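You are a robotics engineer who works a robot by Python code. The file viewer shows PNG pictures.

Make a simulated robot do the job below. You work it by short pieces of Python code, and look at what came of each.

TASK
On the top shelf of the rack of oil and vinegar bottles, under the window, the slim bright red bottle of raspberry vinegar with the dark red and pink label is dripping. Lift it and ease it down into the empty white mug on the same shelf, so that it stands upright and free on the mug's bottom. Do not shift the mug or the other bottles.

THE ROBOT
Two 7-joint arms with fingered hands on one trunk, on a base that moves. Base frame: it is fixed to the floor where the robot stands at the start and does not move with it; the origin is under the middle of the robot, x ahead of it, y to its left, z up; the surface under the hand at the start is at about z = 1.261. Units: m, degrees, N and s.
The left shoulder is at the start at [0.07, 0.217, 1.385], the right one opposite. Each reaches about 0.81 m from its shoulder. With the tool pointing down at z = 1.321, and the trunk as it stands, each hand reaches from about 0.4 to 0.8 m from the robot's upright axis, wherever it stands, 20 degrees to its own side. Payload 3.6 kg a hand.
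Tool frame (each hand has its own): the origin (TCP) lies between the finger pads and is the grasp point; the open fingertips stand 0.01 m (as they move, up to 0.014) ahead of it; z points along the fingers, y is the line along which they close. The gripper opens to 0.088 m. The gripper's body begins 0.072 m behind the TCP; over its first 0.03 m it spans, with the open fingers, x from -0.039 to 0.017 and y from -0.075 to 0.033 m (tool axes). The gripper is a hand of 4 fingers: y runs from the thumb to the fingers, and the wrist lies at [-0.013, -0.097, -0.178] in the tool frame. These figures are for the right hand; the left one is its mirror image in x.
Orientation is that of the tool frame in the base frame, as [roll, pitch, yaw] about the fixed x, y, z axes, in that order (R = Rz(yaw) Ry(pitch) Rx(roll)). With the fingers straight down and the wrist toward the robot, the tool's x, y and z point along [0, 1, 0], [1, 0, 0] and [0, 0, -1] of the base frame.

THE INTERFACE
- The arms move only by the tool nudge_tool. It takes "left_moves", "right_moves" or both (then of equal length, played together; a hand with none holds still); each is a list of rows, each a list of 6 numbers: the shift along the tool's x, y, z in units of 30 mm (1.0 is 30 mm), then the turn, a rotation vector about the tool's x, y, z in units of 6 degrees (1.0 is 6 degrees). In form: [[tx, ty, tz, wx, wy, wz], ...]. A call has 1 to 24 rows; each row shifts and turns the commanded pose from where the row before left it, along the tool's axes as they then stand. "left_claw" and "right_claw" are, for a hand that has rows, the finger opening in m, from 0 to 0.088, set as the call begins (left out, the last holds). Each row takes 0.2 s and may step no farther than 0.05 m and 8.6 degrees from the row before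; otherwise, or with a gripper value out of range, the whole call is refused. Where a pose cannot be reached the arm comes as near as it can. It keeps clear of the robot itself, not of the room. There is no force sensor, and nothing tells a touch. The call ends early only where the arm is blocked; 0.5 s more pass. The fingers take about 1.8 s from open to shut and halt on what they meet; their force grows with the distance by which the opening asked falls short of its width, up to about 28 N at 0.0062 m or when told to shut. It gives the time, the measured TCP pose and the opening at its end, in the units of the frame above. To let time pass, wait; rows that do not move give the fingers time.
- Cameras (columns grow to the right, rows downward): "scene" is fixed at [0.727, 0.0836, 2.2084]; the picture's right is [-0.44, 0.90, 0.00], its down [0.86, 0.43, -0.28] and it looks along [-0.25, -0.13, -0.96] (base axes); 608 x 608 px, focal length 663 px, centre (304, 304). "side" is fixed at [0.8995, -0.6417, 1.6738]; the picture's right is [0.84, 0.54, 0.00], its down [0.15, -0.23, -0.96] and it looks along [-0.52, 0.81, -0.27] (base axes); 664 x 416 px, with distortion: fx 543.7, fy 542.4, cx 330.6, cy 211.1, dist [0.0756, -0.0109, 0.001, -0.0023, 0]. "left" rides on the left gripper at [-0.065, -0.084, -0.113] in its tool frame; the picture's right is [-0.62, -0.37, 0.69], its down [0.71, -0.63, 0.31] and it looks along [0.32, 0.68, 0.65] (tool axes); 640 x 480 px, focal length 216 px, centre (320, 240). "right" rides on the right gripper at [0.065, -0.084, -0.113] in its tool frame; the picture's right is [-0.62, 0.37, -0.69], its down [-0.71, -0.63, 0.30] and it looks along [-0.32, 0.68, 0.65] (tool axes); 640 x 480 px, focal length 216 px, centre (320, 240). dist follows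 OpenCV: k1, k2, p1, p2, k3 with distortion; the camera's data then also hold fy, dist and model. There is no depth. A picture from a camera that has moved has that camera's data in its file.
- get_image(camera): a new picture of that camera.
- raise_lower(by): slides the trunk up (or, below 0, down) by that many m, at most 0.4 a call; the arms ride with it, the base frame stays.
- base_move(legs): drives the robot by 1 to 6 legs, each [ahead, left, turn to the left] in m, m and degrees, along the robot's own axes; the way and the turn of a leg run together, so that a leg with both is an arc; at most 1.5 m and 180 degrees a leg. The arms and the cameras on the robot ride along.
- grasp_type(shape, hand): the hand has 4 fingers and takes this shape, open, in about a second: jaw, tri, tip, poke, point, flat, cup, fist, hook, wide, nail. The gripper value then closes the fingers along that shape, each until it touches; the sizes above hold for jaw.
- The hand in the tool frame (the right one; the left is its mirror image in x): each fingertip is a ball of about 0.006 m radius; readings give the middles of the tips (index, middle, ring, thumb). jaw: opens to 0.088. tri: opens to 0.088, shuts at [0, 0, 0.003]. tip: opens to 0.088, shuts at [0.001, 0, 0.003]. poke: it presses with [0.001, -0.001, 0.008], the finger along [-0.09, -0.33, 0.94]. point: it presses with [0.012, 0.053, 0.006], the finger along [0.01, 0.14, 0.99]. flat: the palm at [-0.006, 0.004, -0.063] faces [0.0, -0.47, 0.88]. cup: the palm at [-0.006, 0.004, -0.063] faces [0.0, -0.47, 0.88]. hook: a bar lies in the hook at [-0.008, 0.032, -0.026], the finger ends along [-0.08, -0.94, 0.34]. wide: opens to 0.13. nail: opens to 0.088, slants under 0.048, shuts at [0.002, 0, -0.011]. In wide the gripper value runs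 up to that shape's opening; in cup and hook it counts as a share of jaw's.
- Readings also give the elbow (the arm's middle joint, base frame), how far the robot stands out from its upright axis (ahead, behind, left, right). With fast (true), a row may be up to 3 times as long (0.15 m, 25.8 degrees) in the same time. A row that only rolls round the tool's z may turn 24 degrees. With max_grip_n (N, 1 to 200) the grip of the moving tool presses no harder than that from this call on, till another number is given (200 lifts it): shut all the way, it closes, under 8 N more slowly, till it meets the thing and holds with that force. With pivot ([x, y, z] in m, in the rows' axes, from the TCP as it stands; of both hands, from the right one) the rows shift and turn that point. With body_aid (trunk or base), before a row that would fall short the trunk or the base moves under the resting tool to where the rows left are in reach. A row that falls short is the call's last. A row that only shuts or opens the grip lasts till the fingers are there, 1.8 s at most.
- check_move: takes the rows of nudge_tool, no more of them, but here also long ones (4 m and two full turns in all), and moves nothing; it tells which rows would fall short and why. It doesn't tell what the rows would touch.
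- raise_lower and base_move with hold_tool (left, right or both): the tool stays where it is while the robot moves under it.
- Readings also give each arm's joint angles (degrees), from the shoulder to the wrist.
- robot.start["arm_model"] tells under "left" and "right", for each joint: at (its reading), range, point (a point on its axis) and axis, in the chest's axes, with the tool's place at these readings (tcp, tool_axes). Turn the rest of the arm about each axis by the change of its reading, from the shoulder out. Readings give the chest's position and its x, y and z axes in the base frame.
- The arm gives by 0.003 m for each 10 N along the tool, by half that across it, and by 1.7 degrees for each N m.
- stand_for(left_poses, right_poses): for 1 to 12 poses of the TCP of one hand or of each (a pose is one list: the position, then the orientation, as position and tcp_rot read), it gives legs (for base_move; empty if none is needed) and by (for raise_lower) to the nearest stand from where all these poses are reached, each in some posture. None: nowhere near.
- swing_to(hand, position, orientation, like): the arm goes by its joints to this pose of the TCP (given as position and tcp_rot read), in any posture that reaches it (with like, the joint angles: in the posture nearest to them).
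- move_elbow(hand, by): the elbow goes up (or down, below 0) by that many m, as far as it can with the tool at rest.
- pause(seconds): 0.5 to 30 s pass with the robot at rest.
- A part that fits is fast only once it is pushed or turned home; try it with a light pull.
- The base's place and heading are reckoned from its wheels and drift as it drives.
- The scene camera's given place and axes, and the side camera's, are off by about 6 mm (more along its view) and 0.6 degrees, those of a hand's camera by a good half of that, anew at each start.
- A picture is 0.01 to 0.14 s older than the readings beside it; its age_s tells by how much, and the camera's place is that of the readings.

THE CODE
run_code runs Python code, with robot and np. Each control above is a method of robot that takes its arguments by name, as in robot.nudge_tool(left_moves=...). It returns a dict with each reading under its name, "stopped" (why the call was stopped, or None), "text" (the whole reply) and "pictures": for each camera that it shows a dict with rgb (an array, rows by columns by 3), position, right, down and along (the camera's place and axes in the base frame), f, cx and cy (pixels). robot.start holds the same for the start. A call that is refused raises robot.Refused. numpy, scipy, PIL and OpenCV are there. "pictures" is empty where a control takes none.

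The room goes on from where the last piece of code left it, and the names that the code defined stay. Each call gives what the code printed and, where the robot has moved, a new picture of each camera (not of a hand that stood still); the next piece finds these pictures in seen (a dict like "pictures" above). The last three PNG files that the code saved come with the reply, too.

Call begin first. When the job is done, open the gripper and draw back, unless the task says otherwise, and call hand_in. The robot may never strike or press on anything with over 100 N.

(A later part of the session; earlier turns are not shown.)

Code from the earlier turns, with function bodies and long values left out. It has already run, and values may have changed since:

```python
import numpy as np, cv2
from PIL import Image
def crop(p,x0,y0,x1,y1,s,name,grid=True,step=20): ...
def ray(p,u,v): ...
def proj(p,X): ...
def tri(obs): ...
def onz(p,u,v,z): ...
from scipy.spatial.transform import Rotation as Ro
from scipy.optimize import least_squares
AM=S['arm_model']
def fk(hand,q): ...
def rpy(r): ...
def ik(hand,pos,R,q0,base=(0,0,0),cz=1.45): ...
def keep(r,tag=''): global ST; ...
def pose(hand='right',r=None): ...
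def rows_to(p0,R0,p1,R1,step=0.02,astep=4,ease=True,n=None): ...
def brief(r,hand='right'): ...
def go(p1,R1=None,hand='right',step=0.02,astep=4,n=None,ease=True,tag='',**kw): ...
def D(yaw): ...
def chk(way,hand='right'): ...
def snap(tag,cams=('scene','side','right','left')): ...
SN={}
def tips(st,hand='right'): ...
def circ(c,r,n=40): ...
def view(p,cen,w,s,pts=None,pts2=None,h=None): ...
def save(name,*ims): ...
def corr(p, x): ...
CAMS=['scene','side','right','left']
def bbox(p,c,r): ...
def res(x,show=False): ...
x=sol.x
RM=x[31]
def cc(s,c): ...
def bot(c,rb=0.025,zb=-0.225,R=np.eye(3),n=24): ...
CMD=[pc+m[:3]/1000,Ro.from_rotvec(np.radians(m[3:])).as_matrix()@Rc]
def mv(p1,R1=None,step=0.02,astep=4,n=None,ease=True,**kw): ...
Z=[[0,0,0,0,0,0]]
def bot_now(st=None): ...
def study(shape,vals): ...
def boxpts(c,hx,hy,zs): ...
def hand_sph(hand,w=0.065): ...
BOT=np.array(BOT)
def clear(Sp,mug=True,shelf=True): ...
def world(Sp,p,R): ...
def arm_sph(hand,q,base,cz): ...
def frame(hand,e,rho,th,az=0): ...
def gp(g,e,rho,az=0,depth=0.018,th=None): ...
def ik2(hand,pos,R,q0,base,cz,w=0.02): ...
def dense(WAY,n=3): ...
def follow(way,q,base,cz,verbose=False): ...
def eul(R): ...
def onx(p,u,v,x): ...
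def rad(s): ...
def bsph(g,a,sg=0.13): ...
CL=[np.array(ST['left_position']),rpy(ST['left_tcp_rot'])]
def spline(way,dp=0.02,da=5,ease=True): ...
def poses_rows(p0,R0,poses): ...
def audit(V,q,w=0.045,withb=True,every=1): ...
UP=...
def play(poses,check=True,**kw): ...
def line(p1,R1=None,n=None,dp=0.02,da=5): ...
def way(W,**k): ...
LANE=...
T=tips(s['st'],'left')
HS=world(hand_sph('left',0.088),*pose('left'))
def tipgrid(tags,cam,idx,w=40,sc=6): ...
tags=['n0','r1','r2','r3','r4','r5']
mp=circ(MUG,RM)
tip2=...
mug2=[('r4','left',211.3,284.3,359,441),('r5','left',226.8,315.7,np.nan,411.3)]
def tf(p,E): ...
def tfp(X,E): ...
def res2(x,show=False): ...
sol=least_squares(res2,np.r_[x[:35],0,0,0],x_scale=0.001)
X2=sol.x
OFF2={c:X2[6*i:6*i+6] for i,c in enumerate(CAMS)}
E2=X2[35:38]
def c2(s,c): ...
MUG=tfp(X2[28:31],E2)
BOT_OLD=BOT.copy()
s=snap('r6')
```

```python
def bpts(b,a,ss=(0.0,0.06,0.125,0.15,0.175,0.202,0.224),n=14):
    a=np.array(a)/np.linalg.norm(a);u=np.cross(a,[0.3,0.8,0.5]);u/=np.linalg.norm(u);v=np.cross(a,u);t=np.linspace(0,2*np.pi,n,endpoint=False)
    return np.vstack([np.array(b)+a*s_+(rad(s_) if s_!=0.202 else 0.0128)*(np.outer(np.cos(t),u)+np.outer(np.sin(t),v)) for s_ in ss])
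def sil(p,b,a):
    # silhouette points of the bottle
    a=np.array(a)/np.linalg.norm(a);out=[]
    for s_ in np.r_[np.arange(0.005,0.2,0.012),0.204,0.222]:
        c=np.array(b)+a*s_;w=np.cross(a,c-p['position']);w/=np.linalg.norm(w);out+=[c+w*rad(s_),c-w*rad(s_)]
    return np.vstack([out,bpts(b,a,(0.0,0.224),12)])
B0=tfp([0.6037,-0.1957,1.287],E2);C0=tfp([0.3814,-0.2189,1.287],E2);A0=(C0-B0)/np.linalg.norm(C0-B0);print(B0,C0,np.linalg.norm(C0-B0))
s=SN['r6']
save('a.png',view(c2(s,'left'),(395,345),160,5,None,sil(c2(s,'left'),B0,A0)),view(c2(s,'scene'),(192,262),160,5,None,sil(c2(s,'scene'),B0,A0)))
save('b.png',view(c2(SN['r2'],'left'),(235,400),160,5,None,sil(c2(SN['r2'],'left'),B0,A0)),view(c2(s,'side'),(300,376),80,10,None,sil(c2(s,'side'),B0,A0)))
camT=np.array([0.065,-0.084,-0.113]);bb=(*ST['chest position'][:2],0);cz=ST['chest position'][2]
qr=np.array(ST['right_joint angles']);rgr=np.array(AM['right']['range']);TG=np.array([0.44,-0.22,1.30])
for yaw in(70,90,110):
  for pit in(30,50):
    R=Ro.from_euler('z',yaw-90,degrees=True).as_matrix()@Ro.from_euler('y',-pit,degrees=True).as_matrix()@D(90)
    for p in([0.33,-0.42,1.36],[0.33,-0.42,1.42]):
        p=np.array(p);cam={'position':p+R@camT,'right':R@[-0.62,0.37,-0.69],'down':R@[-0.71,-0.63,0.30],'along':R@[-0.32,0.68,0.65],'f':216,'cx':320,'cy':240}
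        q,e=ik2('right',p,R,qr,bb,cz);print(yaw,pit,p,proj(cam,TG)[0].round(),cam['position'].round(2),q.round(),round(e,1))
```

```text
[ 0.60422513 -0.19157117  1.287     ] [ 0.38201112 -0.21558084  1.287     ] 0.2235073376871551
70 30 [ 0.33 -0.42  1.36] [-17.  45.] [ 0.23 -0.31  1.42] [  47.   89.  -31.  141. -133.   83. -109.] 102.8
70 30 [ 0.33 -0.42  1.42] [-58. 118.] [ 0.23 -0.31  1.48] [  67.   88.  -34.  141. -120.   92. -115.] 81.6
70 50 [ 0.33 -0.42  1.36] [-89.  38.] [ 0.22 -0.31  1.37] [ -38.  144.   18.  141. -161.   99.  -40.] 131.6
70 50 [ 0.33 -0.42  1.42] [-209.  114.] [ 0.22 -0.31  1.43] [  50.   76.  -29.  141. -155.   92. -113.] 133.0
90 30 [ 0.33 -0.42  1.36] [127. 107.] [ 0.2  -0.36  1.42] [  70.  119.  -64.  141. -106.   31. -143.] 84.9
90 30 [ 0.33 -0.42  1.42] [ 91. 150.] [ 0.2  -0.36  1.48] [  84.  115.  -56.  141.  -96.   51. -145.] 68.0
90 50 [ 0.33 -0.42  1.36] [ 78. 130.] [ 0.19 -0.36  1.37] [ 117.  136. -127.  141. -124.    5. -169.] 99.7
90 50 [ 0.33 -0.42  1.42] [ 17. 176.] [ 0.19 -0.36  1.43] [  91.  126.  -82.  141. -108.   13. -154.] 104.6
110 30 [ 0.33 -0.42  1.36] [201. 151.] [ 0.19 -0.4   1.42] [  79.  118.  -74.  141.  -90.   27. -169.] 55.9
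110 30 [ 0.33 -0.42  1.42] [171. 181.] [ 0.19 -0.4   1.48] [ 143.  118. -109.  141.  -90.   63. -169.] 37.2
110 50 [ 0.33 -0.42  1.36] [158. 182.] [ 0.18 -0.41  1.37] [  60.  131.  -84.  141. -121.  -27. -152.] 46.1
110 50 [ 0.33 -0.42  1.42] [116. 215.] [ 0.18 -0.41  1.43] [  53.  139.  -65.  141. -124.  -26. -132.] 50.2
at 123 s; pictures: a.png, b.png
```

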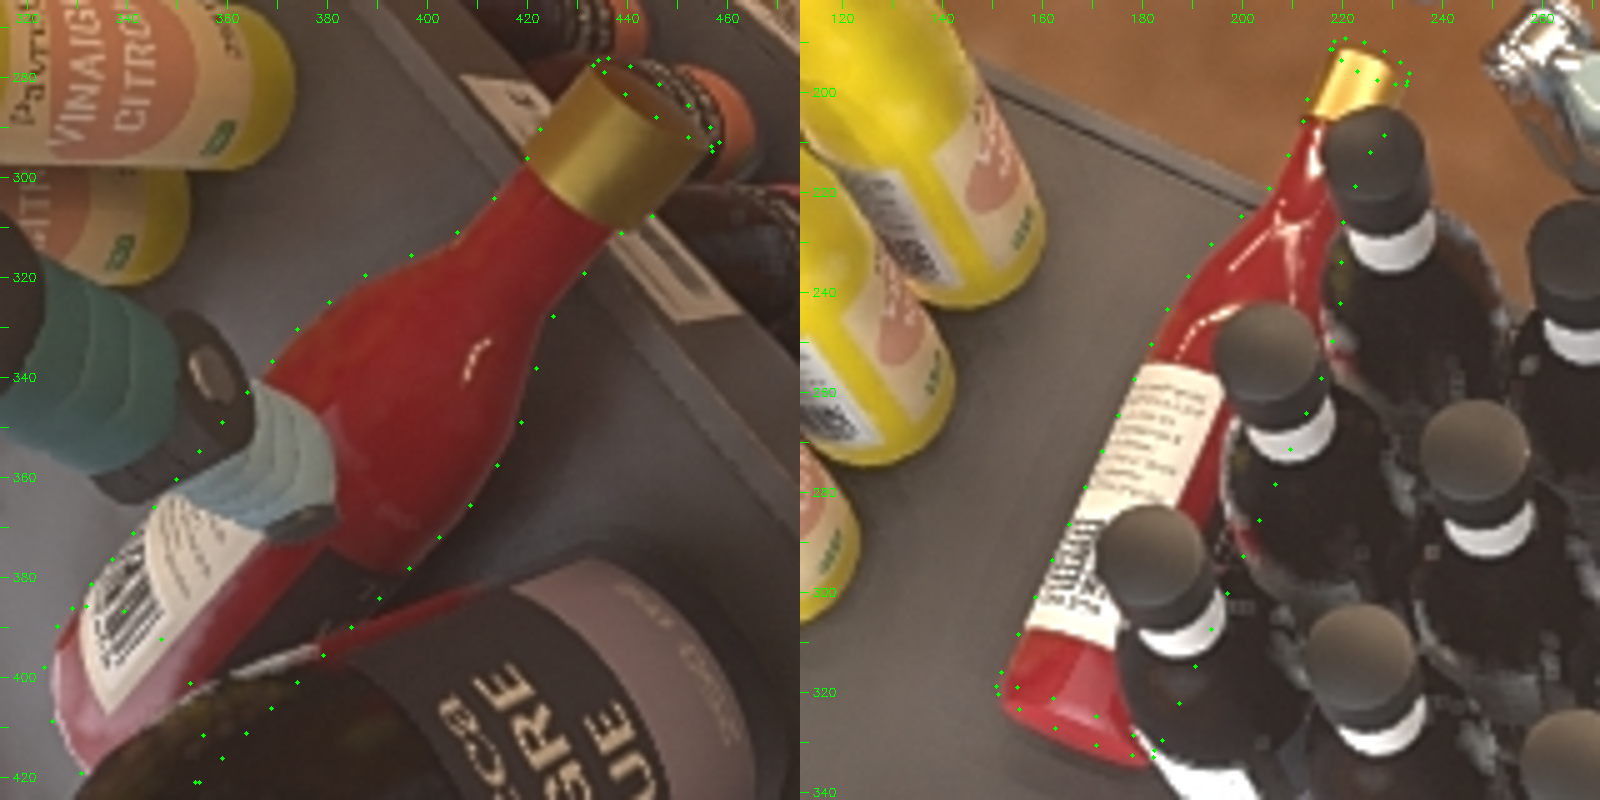

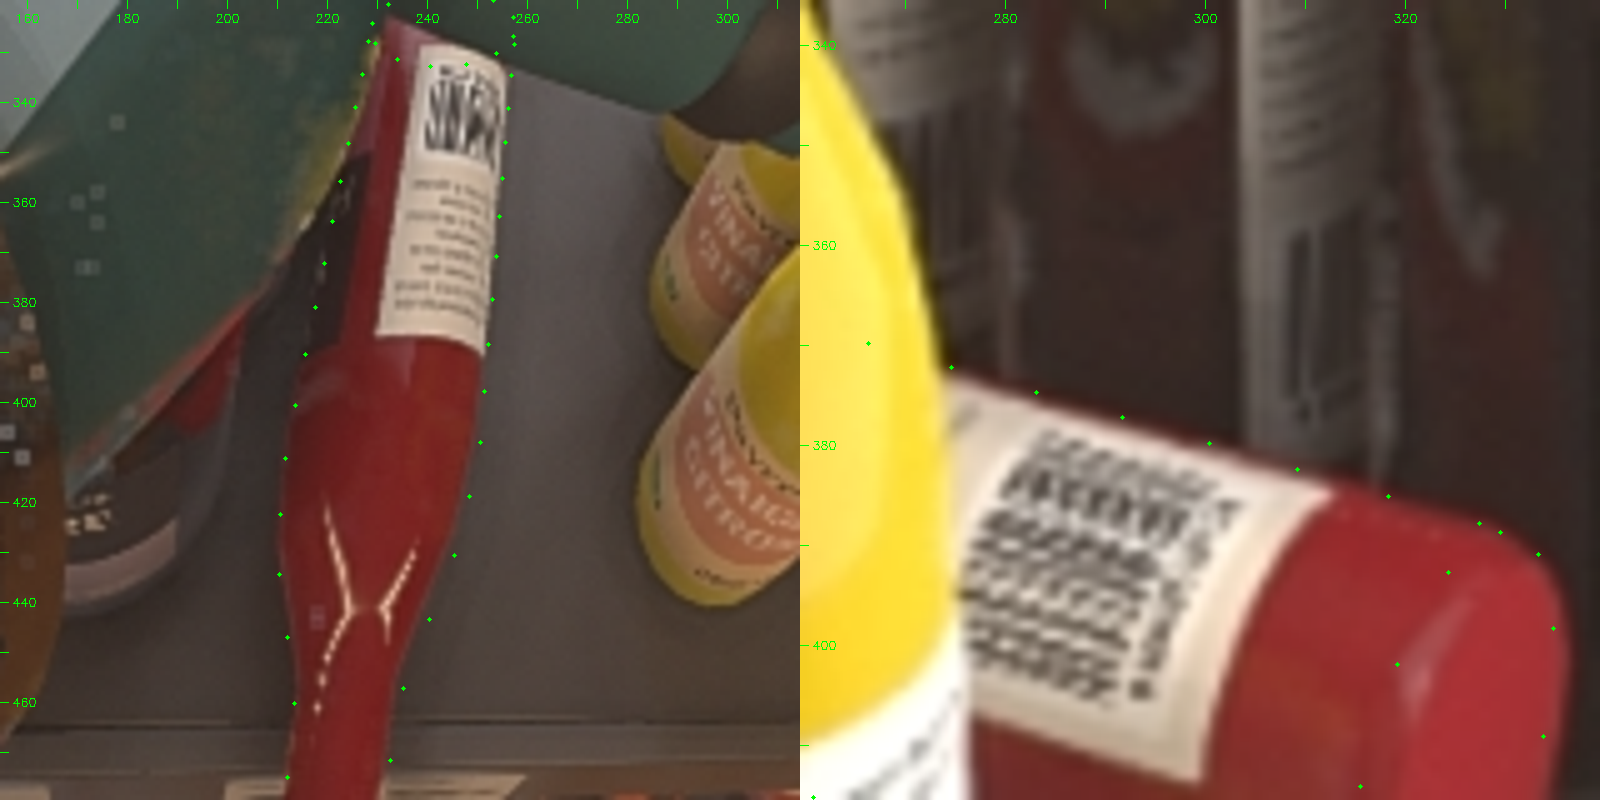

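```python
B0=np.array([0.606,-0.1914,1.287]);A0=np.array([-0.2222,-0.024,0]);A0/=np.linalg.norm(A0);AZ=np.degrees(np.arctan2(-A0[1],-A0[0]));print(AZ)
CMD[0],CMD[1]=pose('right')
chk([((0.37,-0.46,1.54),D(92))])
r=mv((0.37,-0.46,1.54),D(92))
N0=B0+A0*0.205
for w in(0.05,0.02):
    p,R=gp(N0,0,0,AZ,depth=0.001);print(clear(world(hand_sph('left',w),p,R),mug=False))
for th in(15,20,25):
  for gx,gy,az in[(0.432,-0.210,6),(0.432,-0.218,7.5),(0.436,-0.218,7.5),(0.44,-0.218,7.5),(0.436,-0.222,9)]:
    p,R=gp((gx,gy,1.287),0,0,az,depth=0.013,th=th);print(th,gx,gy,az,clear(world(hand_sph('left',0.064),p,R),mug=False))
r=play(line(*gp(N0+[0,0,0.035],0,0,AZ,depth=0.001),dp=0.015),left_claw=0.05)
s=snap('k1');T=tips(s['st'],'left')
def show3(s,b,a,name='a.png',T=None,cams=('left','scene','right'),at=0.15,w=(170,128,128),sc=(3,4,4)):
    ims=[]
    for c,ww,k in zip(cams,w,sc):
        p=c2(s,c);im=view(p,proj(p,np.array(b)+np.array(a)*at)[0],ww,k,T,sil(p,b,a));ims.append(im)
    h=max(i.shape[0] for i in ims);save(name,*[np.pad(i,((0,h-i.shape[0]),(0,0),(0,0))) for i in ims])
show3(s,B0,A0,T=T)
```

```text
6.164664163311871
every row is in reach
right fingertips at the last pose, as now bent (base frame): [[0.418, -0.453, 1.537], [0.42, -0.467, 1.536], [0.42, -0.481, 1.538], [0.319, -0.461, 1.539]]
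t 124.8 stopped None [0.3693, -0.4595, 1.5404] [-180.0, 0.0, 92.0] grip 0.0855 q [126.2, 80.1, -77.9, 110.8, -85.0, 99.9, -150.4] chest [-0.047, -0.128, 1.4471]
   err mm [-0.7  0.5  0.4]
{'bot': (43, 19, (0.48, -0.3)), 'shelf': 19}
{'bot': (47, 51, (0.47, -0.14)), 'shelf': 19}
15 0.432 -0.21 6 {'bot': (3, 51, (0.47, -0.14)), 'shelf': 2}
15 0.432 -0.218 7.5 {'bot': (6, 51, (0.47, -0.14)), 'shelf': 2}
15 0.436 -0.218 7.5 {'bot': (2, 51, (0.47, -0.14)), 'shelf': 2}
15 0.44 -0.218 7.5 {'bot': (-2, 51, (0.47, -0.14)), 'shelf': 2}
15 0.436 -0.222 9 {'bot': (5, 51, (0.47, -0.14)), 'shelf': 2}
20 0.432 -0.21 6 {'bot': (13, 51, (0.47, -0.14)), 'shelf': 2}
20 0.432 -0.218 7.5 {'bot': (16, 51, (0.47, -0.14)), 'shelf': 2}
20 0.436 -0.218 7.5 {'bot': (12, 51, (0.47, -0.14)), 'shelf': 2}
20 0.44 -0.218 7.5 {'bot': (9, 51, (0.47, -0.14)), 'shelf': 2}
20 0.436 -0.222 9 {'bot': (12, 19, (0.48, -0.3)), 'shelf': 2}
25 0.432 -0.21 6 {'bot': (17, 27, (0.47, -0.14)), 'shelf': 2}
25 0.432 -0.218 7.5 {'bot': (17, 19, (0.48, -0.3)), 'shelf': 2}
25 0.436 -0.218 7.5 {'bot': (16, 19, (0.48, -0.3)), 'shelf': 2}
25 0.44 -0.218 7.5 {'bot': (15, 19, (0.48, -0.3)), 'shelf': 2}
25 0.436 -0.222 9 {'bot': (12, 19, (0.48, -0.3)), 'shelf': 2}
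t 127.3 stopped None [0.4013, -0.2138, 1.3194] [-179.7, -19.7, 6.1] grip 0.0496 q [98.7, 28.3, -90.2, 111.9, 79.1, -53.9, -0.5] chest [-0.0455, -0.129, 1.4447]
   err mm [-1.2 -0.4 -1.7] deg [0.2 0.3 0. ] elbow [0.2766, 0.195, 1.4826]
at 127 s; pictures: scene, right, left, side, a.png
```

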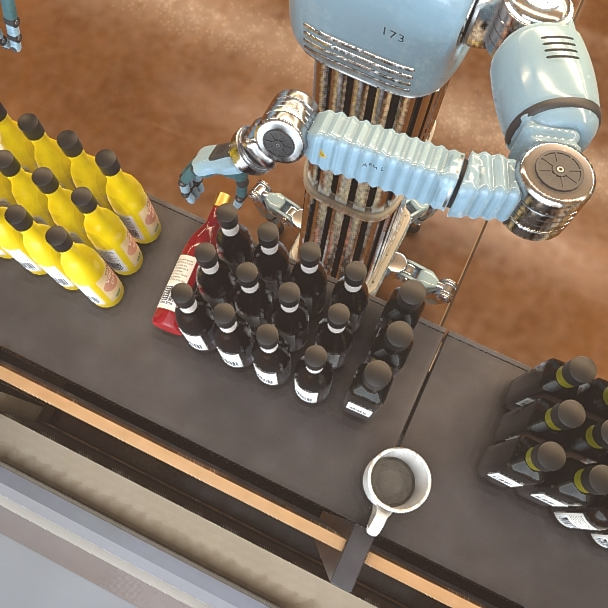

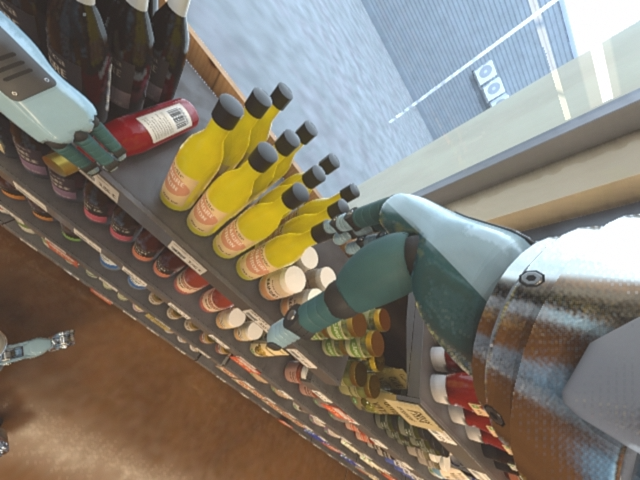

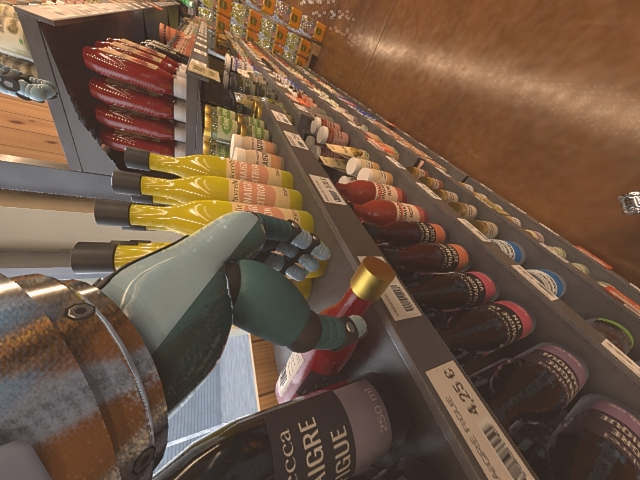

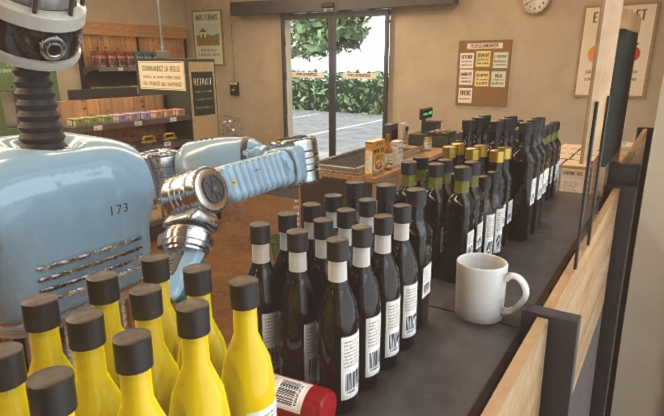

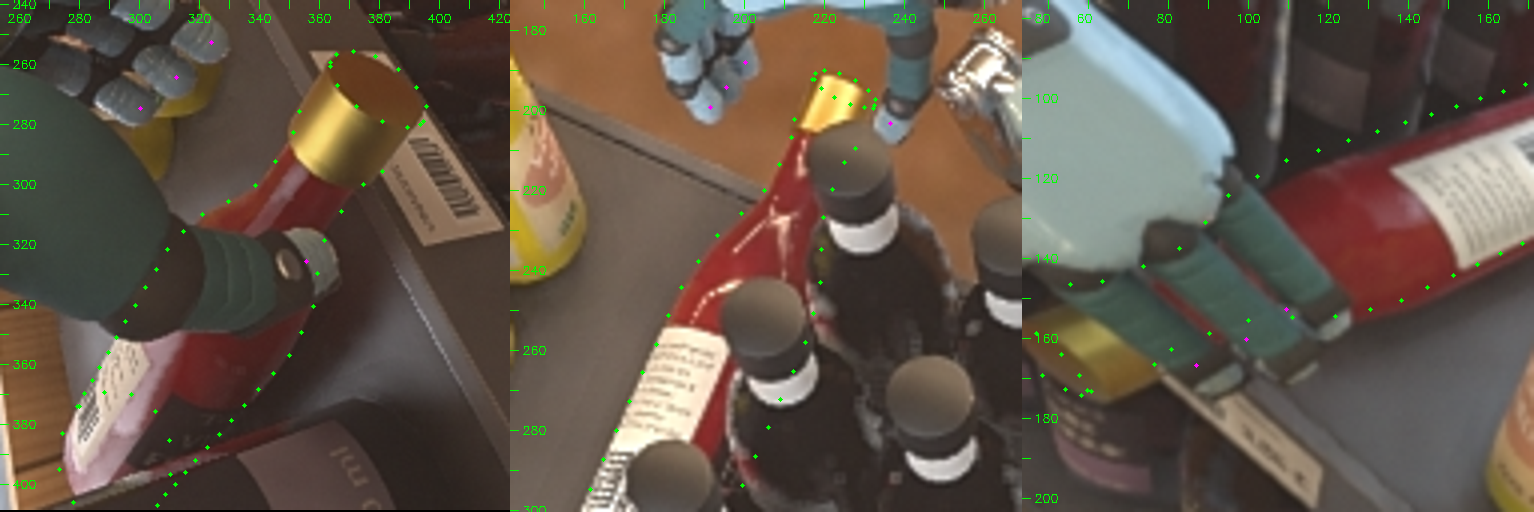

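```python
CL[0]=CL[0]+[-0.0009,-0.0011,-0.0003]
r=play(line(*gp(N0,0,0,AZ,depth=0.001),dp=0.01))
r=keep(robot.nudge_tool(left_moves=Z*3,left_claw=0.032));print(r['left_fingertips'])
s=snap('k2');show3(s,B0,A0,T=tips(s['st'],'left'),at=0.18,w=(128,100,128),sc=(4,5,4))
r=keep(robot.nudge_tool(left_moves=Z*3,left_claw=0.0,max_grip_n=7));brief(r,'left');print(r['left_fingertips'])
s=snap('k3');show3(s,B0,A0,'b.png',T=tips(s['st'],'left'),at=0.18,w=(128,100,128),sc=(4,5,4))
```

```text
t 128.8 stopped None [0.4036, -0.2137, 1.2857] [-179.7, -19.7, 6.1] grip 0.0497 q [96.4, 28.4, -93.7, 112.4, 74.6, -50.6, 1.1] chest [-0.0456, -0.1289, 1.4443]
   err mm [ 1.1 -0.3 -0.4] deg [0.2 0.3 0. ] elbow [0.28, 0.1966, 1.4711]
[[-0.0047, 0.0215, 0.0029], [0.0082, 0.0225, 0.0031], [0.0229, 0.0232, -0.0008], [-0.0002, -0.0224, 0.0023]]
t 131.7 stopped None [0.4036, -0.2138, 1.286] [-179.7, -19.8, 6.0] grip 0.0197 q [96.4, 28.4, -93.7, 112.4, 74.6, -50.6, 1.0] chest [-0.0457, -0.1289, 1.4443]
[[-0.0048, 0.0145, 0.0027], [0.0091, 0.0142, 0.003], [0.0225, 0.0122, 0.0006], [-0.0001, -0.0194, 0.0021]]
at 132 s; pictures: scene, left, side, a.png, b.png
```

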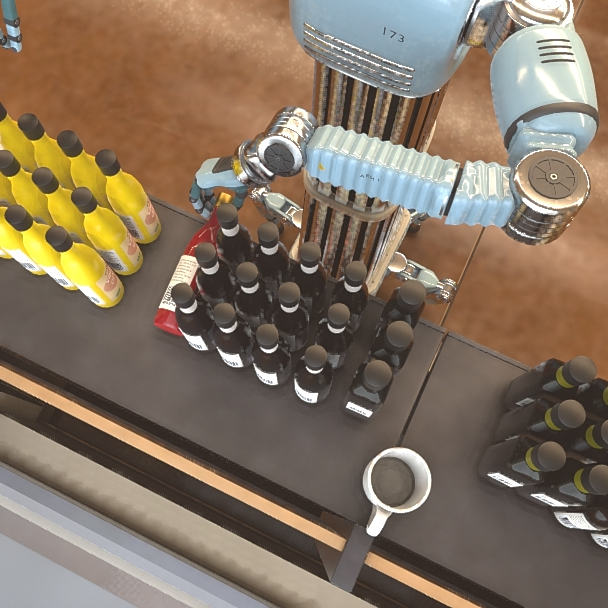

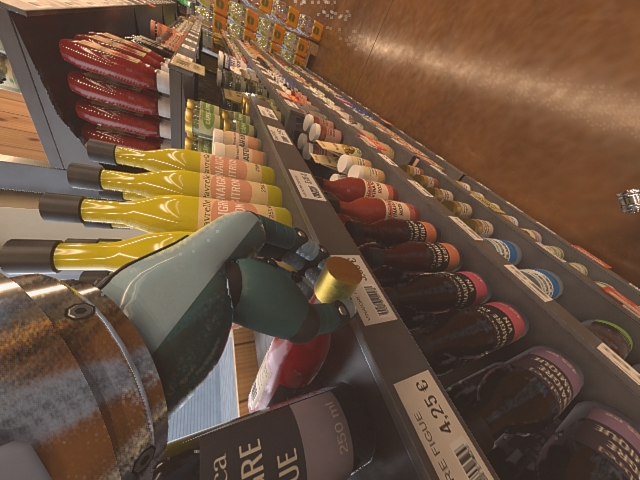

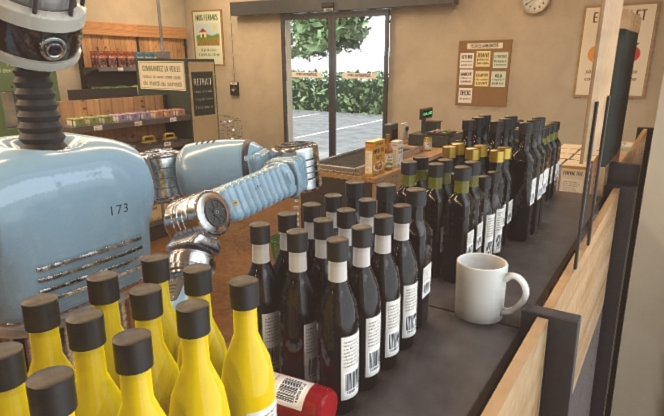

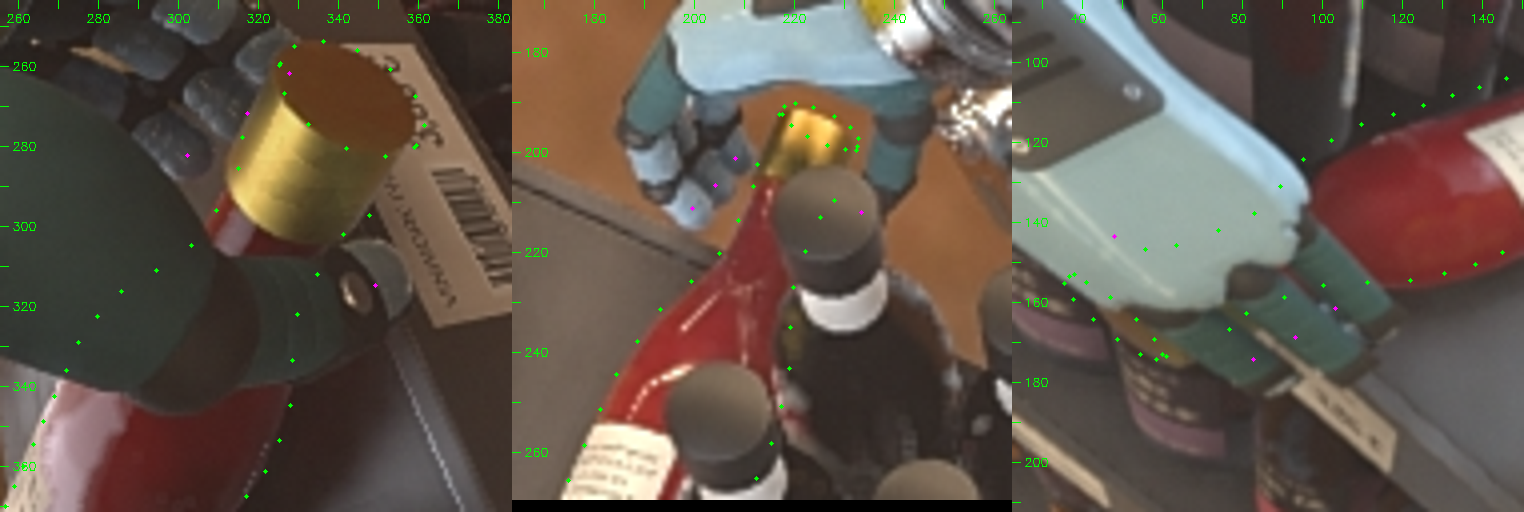

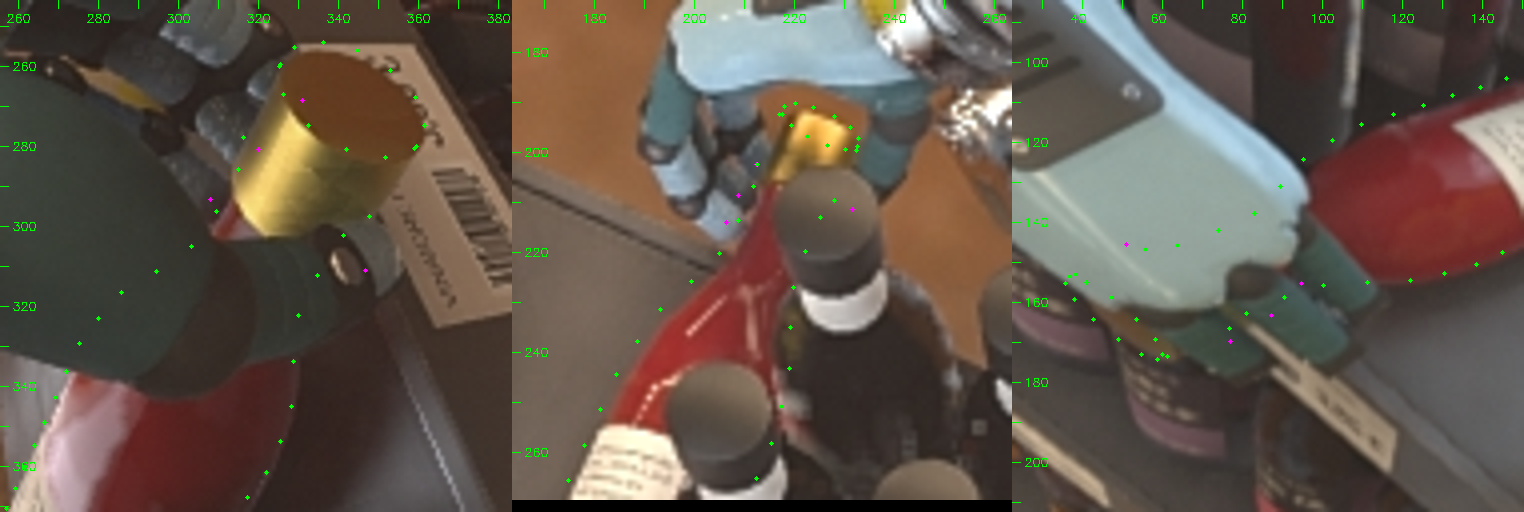

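```python
K0=CL[0].copy();dirp=np.array([-0.046,-0.0145,0.0]);
r=play(line(K0+dirp*0.48+[0,0,0.001],n=6),max_grip_n=9,left_claw=0.0);print(r['left_fingertips'])
s=snap('k4')
B1=B0+[-0.0221,-0.001,0];N1=N0+dirp*0.48+[0,0.002,0];A1=(N1-B1)/np.linalg.norm(N1-B1)
show3(s,B1,A1,T=tips(s['st'],'left'),at=0.12,w=(170,170,170),sc=(3,3,3))
```

```text
t 133.4 stopped None [0.3807, -0.2203, 1.2866] [-179.7, -19.7, 6.0] grip 0.0196 q [96.7, 27.8, -93.5, 116.1, 71.8, -52.0, 6.1] chest [-0.0455, -0.129, 1.4443]
   err mm [ 0.3  0.  -0.5] deg [ 0.2  0.3 -0.1] elbow [0.2833, 0.1916, 1.4706]
[[-0.0048, 0.0145, 0.0027], [0.0091, 0.0142, 0.003], [0.0239, 0.0128, 0.0003], [-0.0001, -0.0182, 0.0022]]
at 133 s; pictures: scene, left, side, a.png
```

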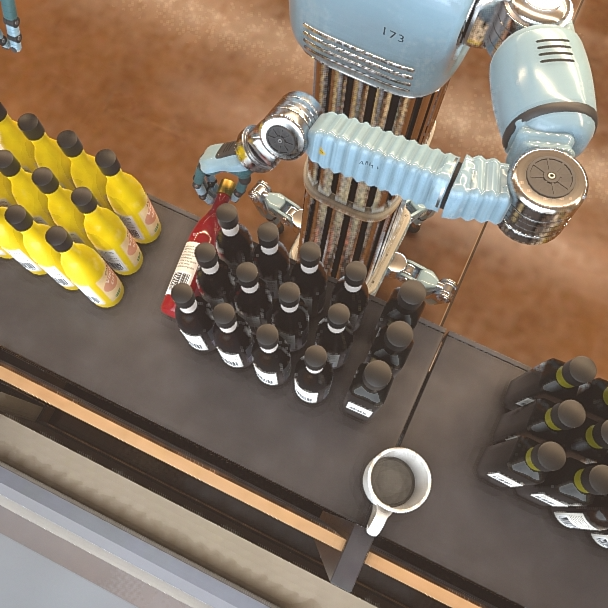

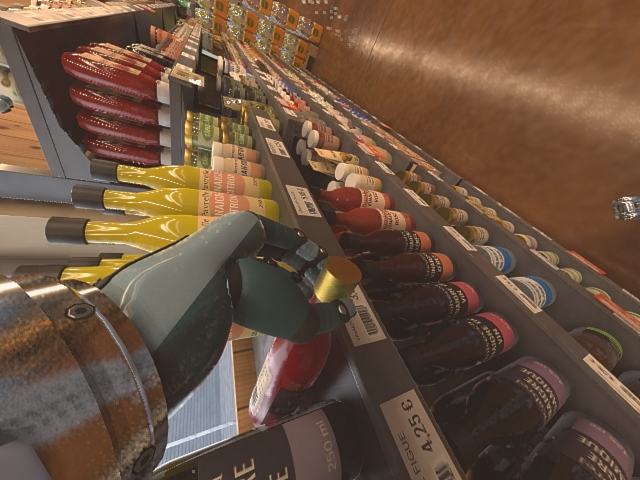

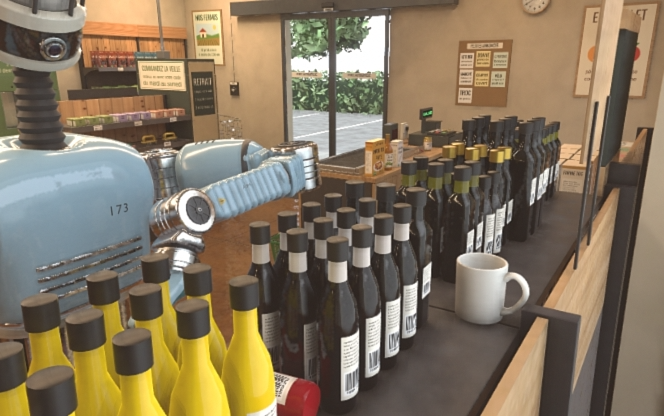

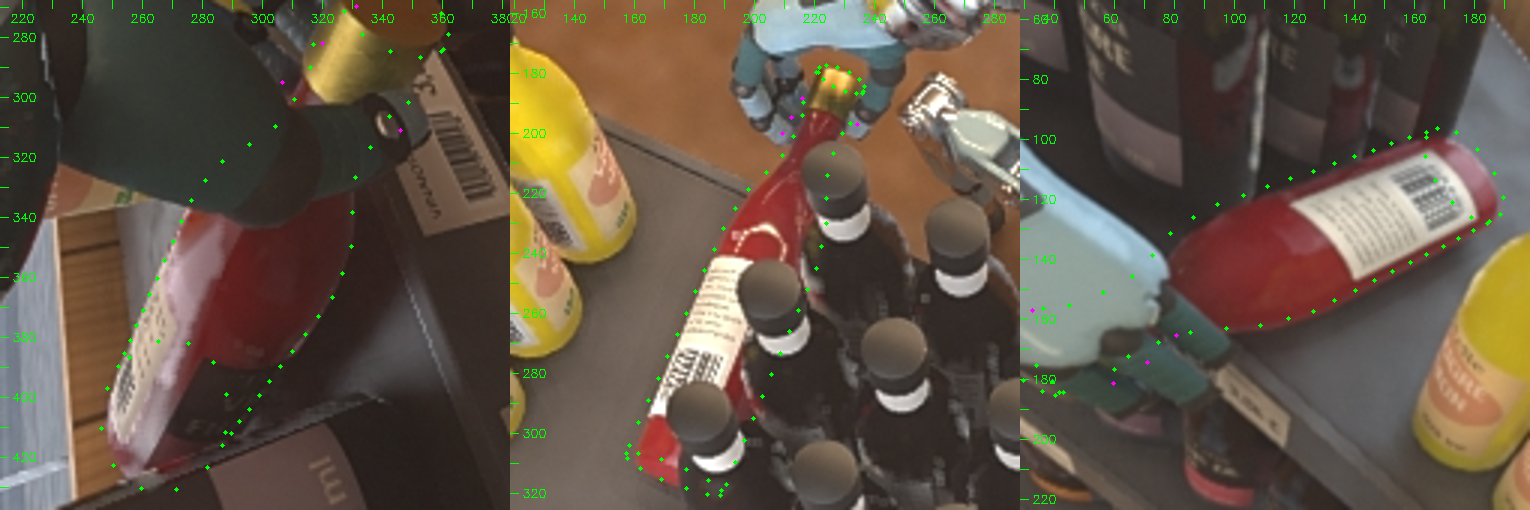

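```python
K1_=CL[0].copy()
r=play(line(K1_+[-0.001,0,0.003],n=2)+[(K1_+np.array([-0.001,0,0.003])+np.array([-0.0225,-0.008,0])*t,CL[1]) for t in(0.1,0.3,0.5,0.7,0.9,1)]+[(K1_+[-0.0235,-0.008,z],CL[1]) for z in(0.001,-0.001,-0.001)]);print(r['left_fingertips'])
r=keep(robot.nudge_tool(left_moves=Z*2,left_claw=0.0,max_grip_n=2));print(r['left_fingertips'])
r=keep(robot.nudge_tool(left_moves=Z*4,left_claw=0.032));print(r['left_fingertips'])
s=snap('k5')
B2=np.array([0.560,-0.1925,1.287]);N2=np.array([0.357,-0.226,1.287]);A2=(N2-B2)/np.linalg.norm(N2-B2)
show3(s,B2,A2,T=tips(s['st'],'left'),at=0.13,w=(190,170,170),sc=(3,3,3))
```

```text
t 135.7 stopped None [0.3574, -0.2268, 1.2878] [-179.9, -19.8, 6.2] grip 0.0194 q [97.3, 26.6, -93.7, 119.4, 68.9, -53.3, 11.8] chest [-0.0467, -0.1288, 1.4459]
   err mm [0.5 1.5 1.7] deg [0.1 0.2 0.1] elbow [0.2823, 0.1876, 1.477]
[[-0.0048, 0.0145, 0.0027], [0.0091, 0.0142, 0.003], [0.0227, 0.0117, -0.0006], [-0.0009, -0.0176, 0.0029]]
[[-0.005, 0.0155, 0.0021], [0.0092, 0.0147, 0.003], [0.0241, 0.0121, 0.0004], [0.0016, -0.0184, 0.0018]]
[[-0.0052, 0.0218, 0.0031], [0.0099, 0.0222, 0.0022], [0.0235, 0.0222, 0.0001], [0.0004, -0.0224, 0.0024]]
at 139 s; pictures: scene, left, side, a.png
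```

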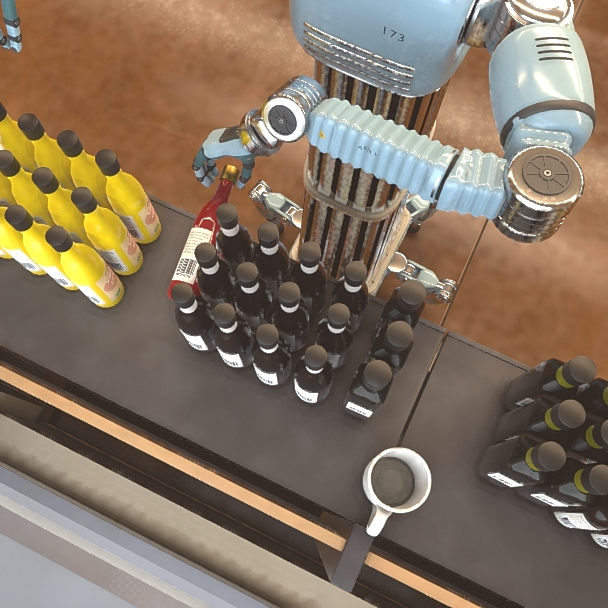

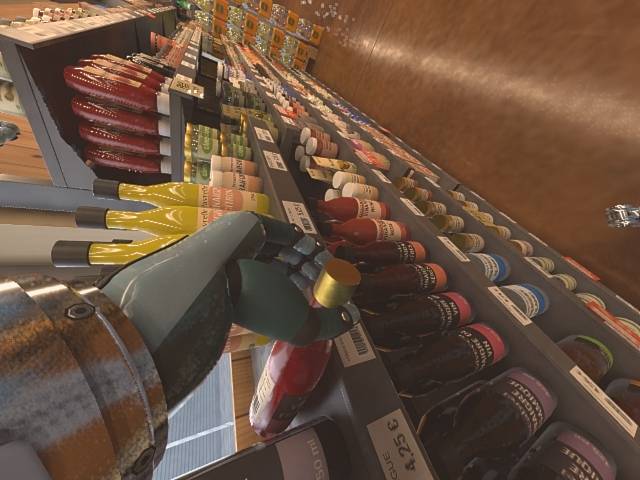

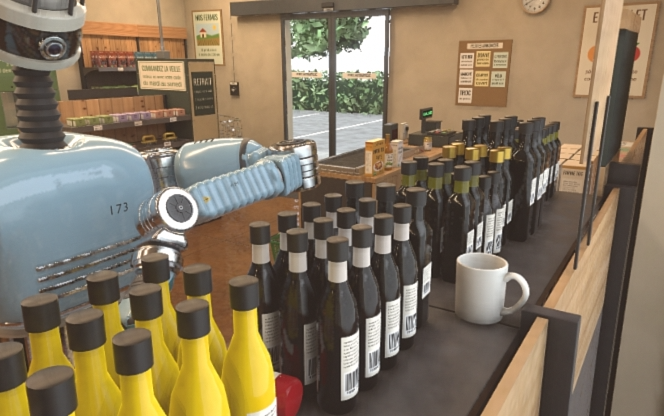

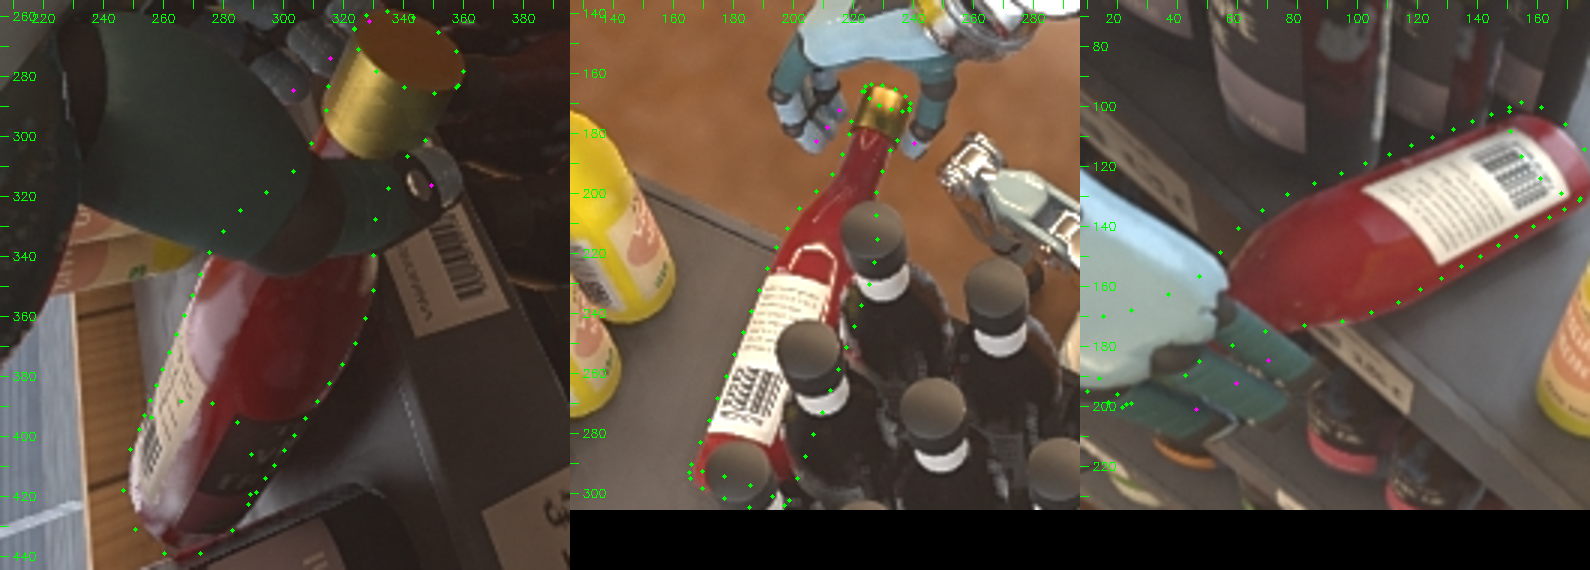

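```python
B2=np.array([0.560,-0.191,1.287]);N2=np.array([0.357,-0.2258,1.287]);A2=(N2-B2)/np.linalg.norm(N2-B2);AZ2=np.degrees(np.arctan2(-A2[1],-A2[0]))
SG=0.128;G=B2+A2*SG;print(G,AZ2)
for th in(20,23):
    p,R=gp(G,0,0,AZ2,depth=0.013,th=th);print(th,p,clear(world(hand_sph('left',0.068),p,R),mug=False))
r=keep(robot.pause(seconds=1.5));s2=snap('k5b',('left',))
print('change',np.abs(s2['left']['rgb'].astype(int)-SN['k5']['left']['rgb'])[250:440,240:370].mean())
r=keep(robot.nudge_tool(left_moves=Z*3,left_claw=0.068,max_grip_n=200))
p,R=gp(G,0,0,AZ2,depth=0.013)
r=play(line(p+[0,0,0.012]+A2*0.02,R,dp=0.012))
s=snap('k6');show3(s,B2,A2,T=tips(s['st'],'left'),at=0.14,w=(250,170,170),sc=(2,3,3))
```

```text
[ 0.43384035 -0.21262737  1.287     ] 9.727578551401601
20 [ 0.43822269 -0.21187611  1.274784  ] {'bot': (16, 51, (0.47, -0.14)), 'shelf': 2}
23 [ 0.43884682 -0.21176912  1.27503344] {'bot': (19, 27, (0.47, -0.14)), 'shelf': 2}
change 8.96612685560054
t 143.5 stopped None [0.4177, -0.2165, 1.2867] [179.9, -19.8, 9.6] grip 0.0691 q [97.7, 27.0, -94.5, 109.7, 74.1, -50.5, 3.7] chest [-0.0462, -0.1294, 1.4416]
   err mm [-0.8 -1.2 -0.1] deg [-0.1  0.2 -0.2] elbow [0.2826, 0.1893, 1.475]
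at 143 s; pictures: scene, left, side, a.png
```

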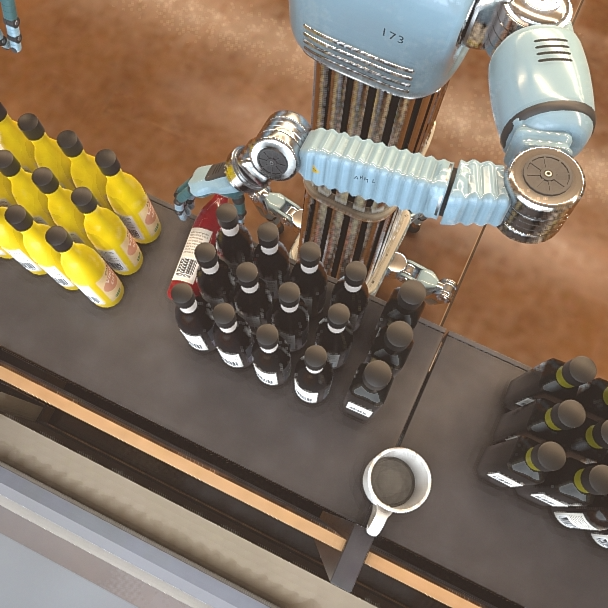

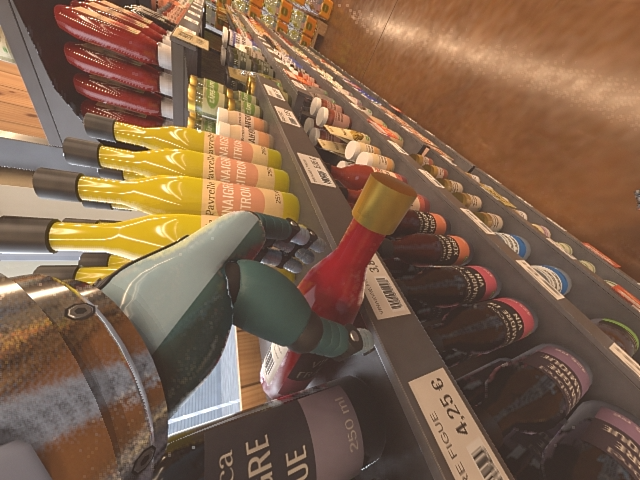

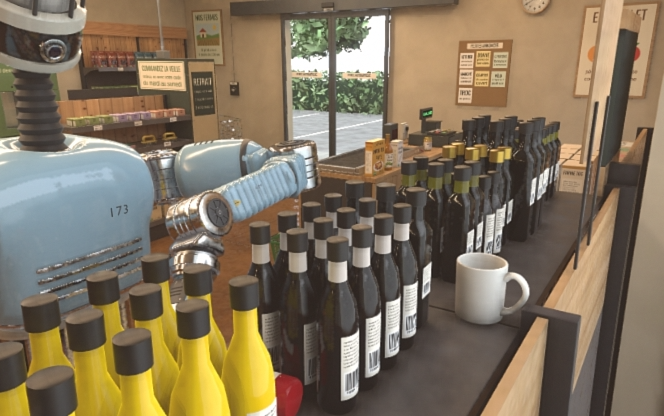

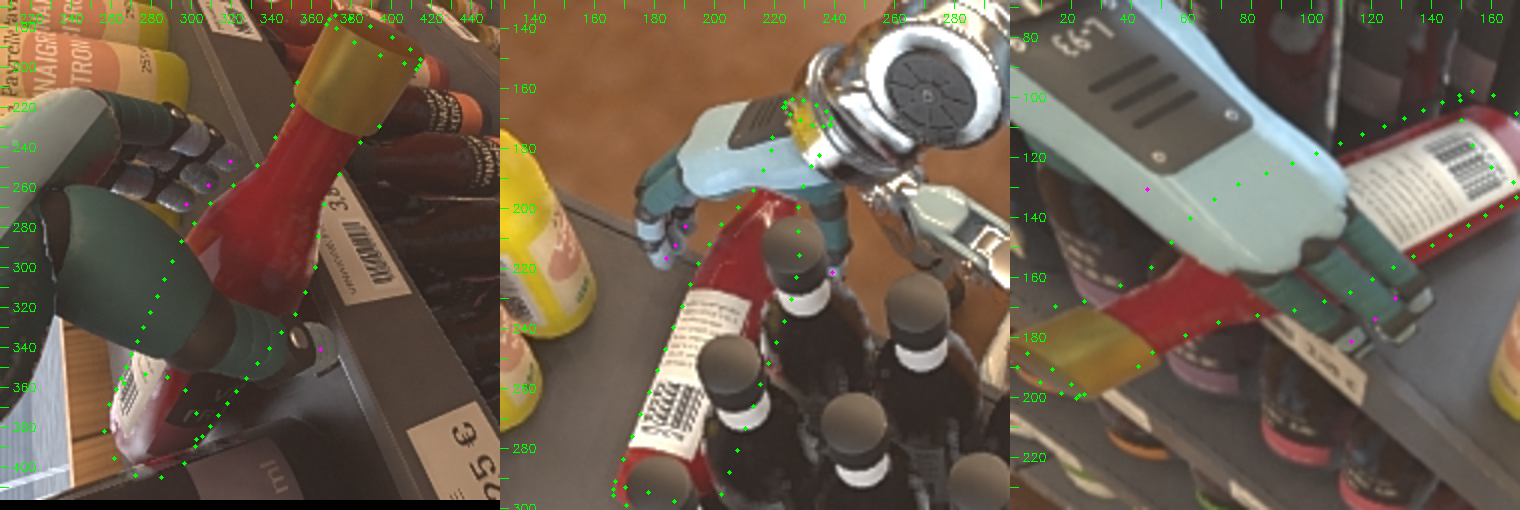

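```python
p,R=gp(G,0,0,AZ2,depth=0.013);p=p+[0.0005,0.001,0]
r=play(line(p+[0,0,0.006],R,n=4)+[(p+[0,0,0.003],R),(p,R),(p,R)])
r=keep(robot.nudge_tool(left_moves=Z*3,left_claw=0.054));print(r['left_fingertips'],r['left_grip_width'])
s=snap('k7');T=tips(s['st'],'left');print(T.round(4));show3(s,B2,A2,T=T,at=0.14,w=(250,170,170),sc=(2,3,3))
def gaps(T,b,a):
    d=T-b;ss=d@a;return ss.round(3),((np.linalg.norm(d-np.outer(ss,a),axis=1)-rad(ss)-0.006)*1000).round(1)
print(gaps(T,B2,A2))
```

```text
t 145.0 stopped None [0.4388, -0.211, 1.2752] [179.9, -19.8, 9.6] grip 0.0691 q [95.7, 26.8, -95.0, 105.9, 74.6, -48.8, -0.4] chest [-0.0462, -0.1292, 1.4416]
   err mm [ 0.1 -0.1  0.4] deg [-0.1  0.2 -0.2] elbow [0.2844, 0.189, 1.4637]
[[-0.006, 0.0324, 0.0037], [0.0104, 0.0329, 0.0034], [0.0225, 0.0341, -0.0006], [0.0001, -0.0332, 0.0036]] 0.054
[[ 0.4399 -0.2437  1.2699]
 [ 0.4551 -0.2416  1.2758]
 [ 0.4651 -0.2411  1.2836]
 [ 0.4346 -0.178   1.272 ]]
(array([0.127, 0.112, 0.102, 0.121]), array([5.3, 3.1, 2.5, 6.1]))
at 146 s; pictures: scene, left, side, a.png
```

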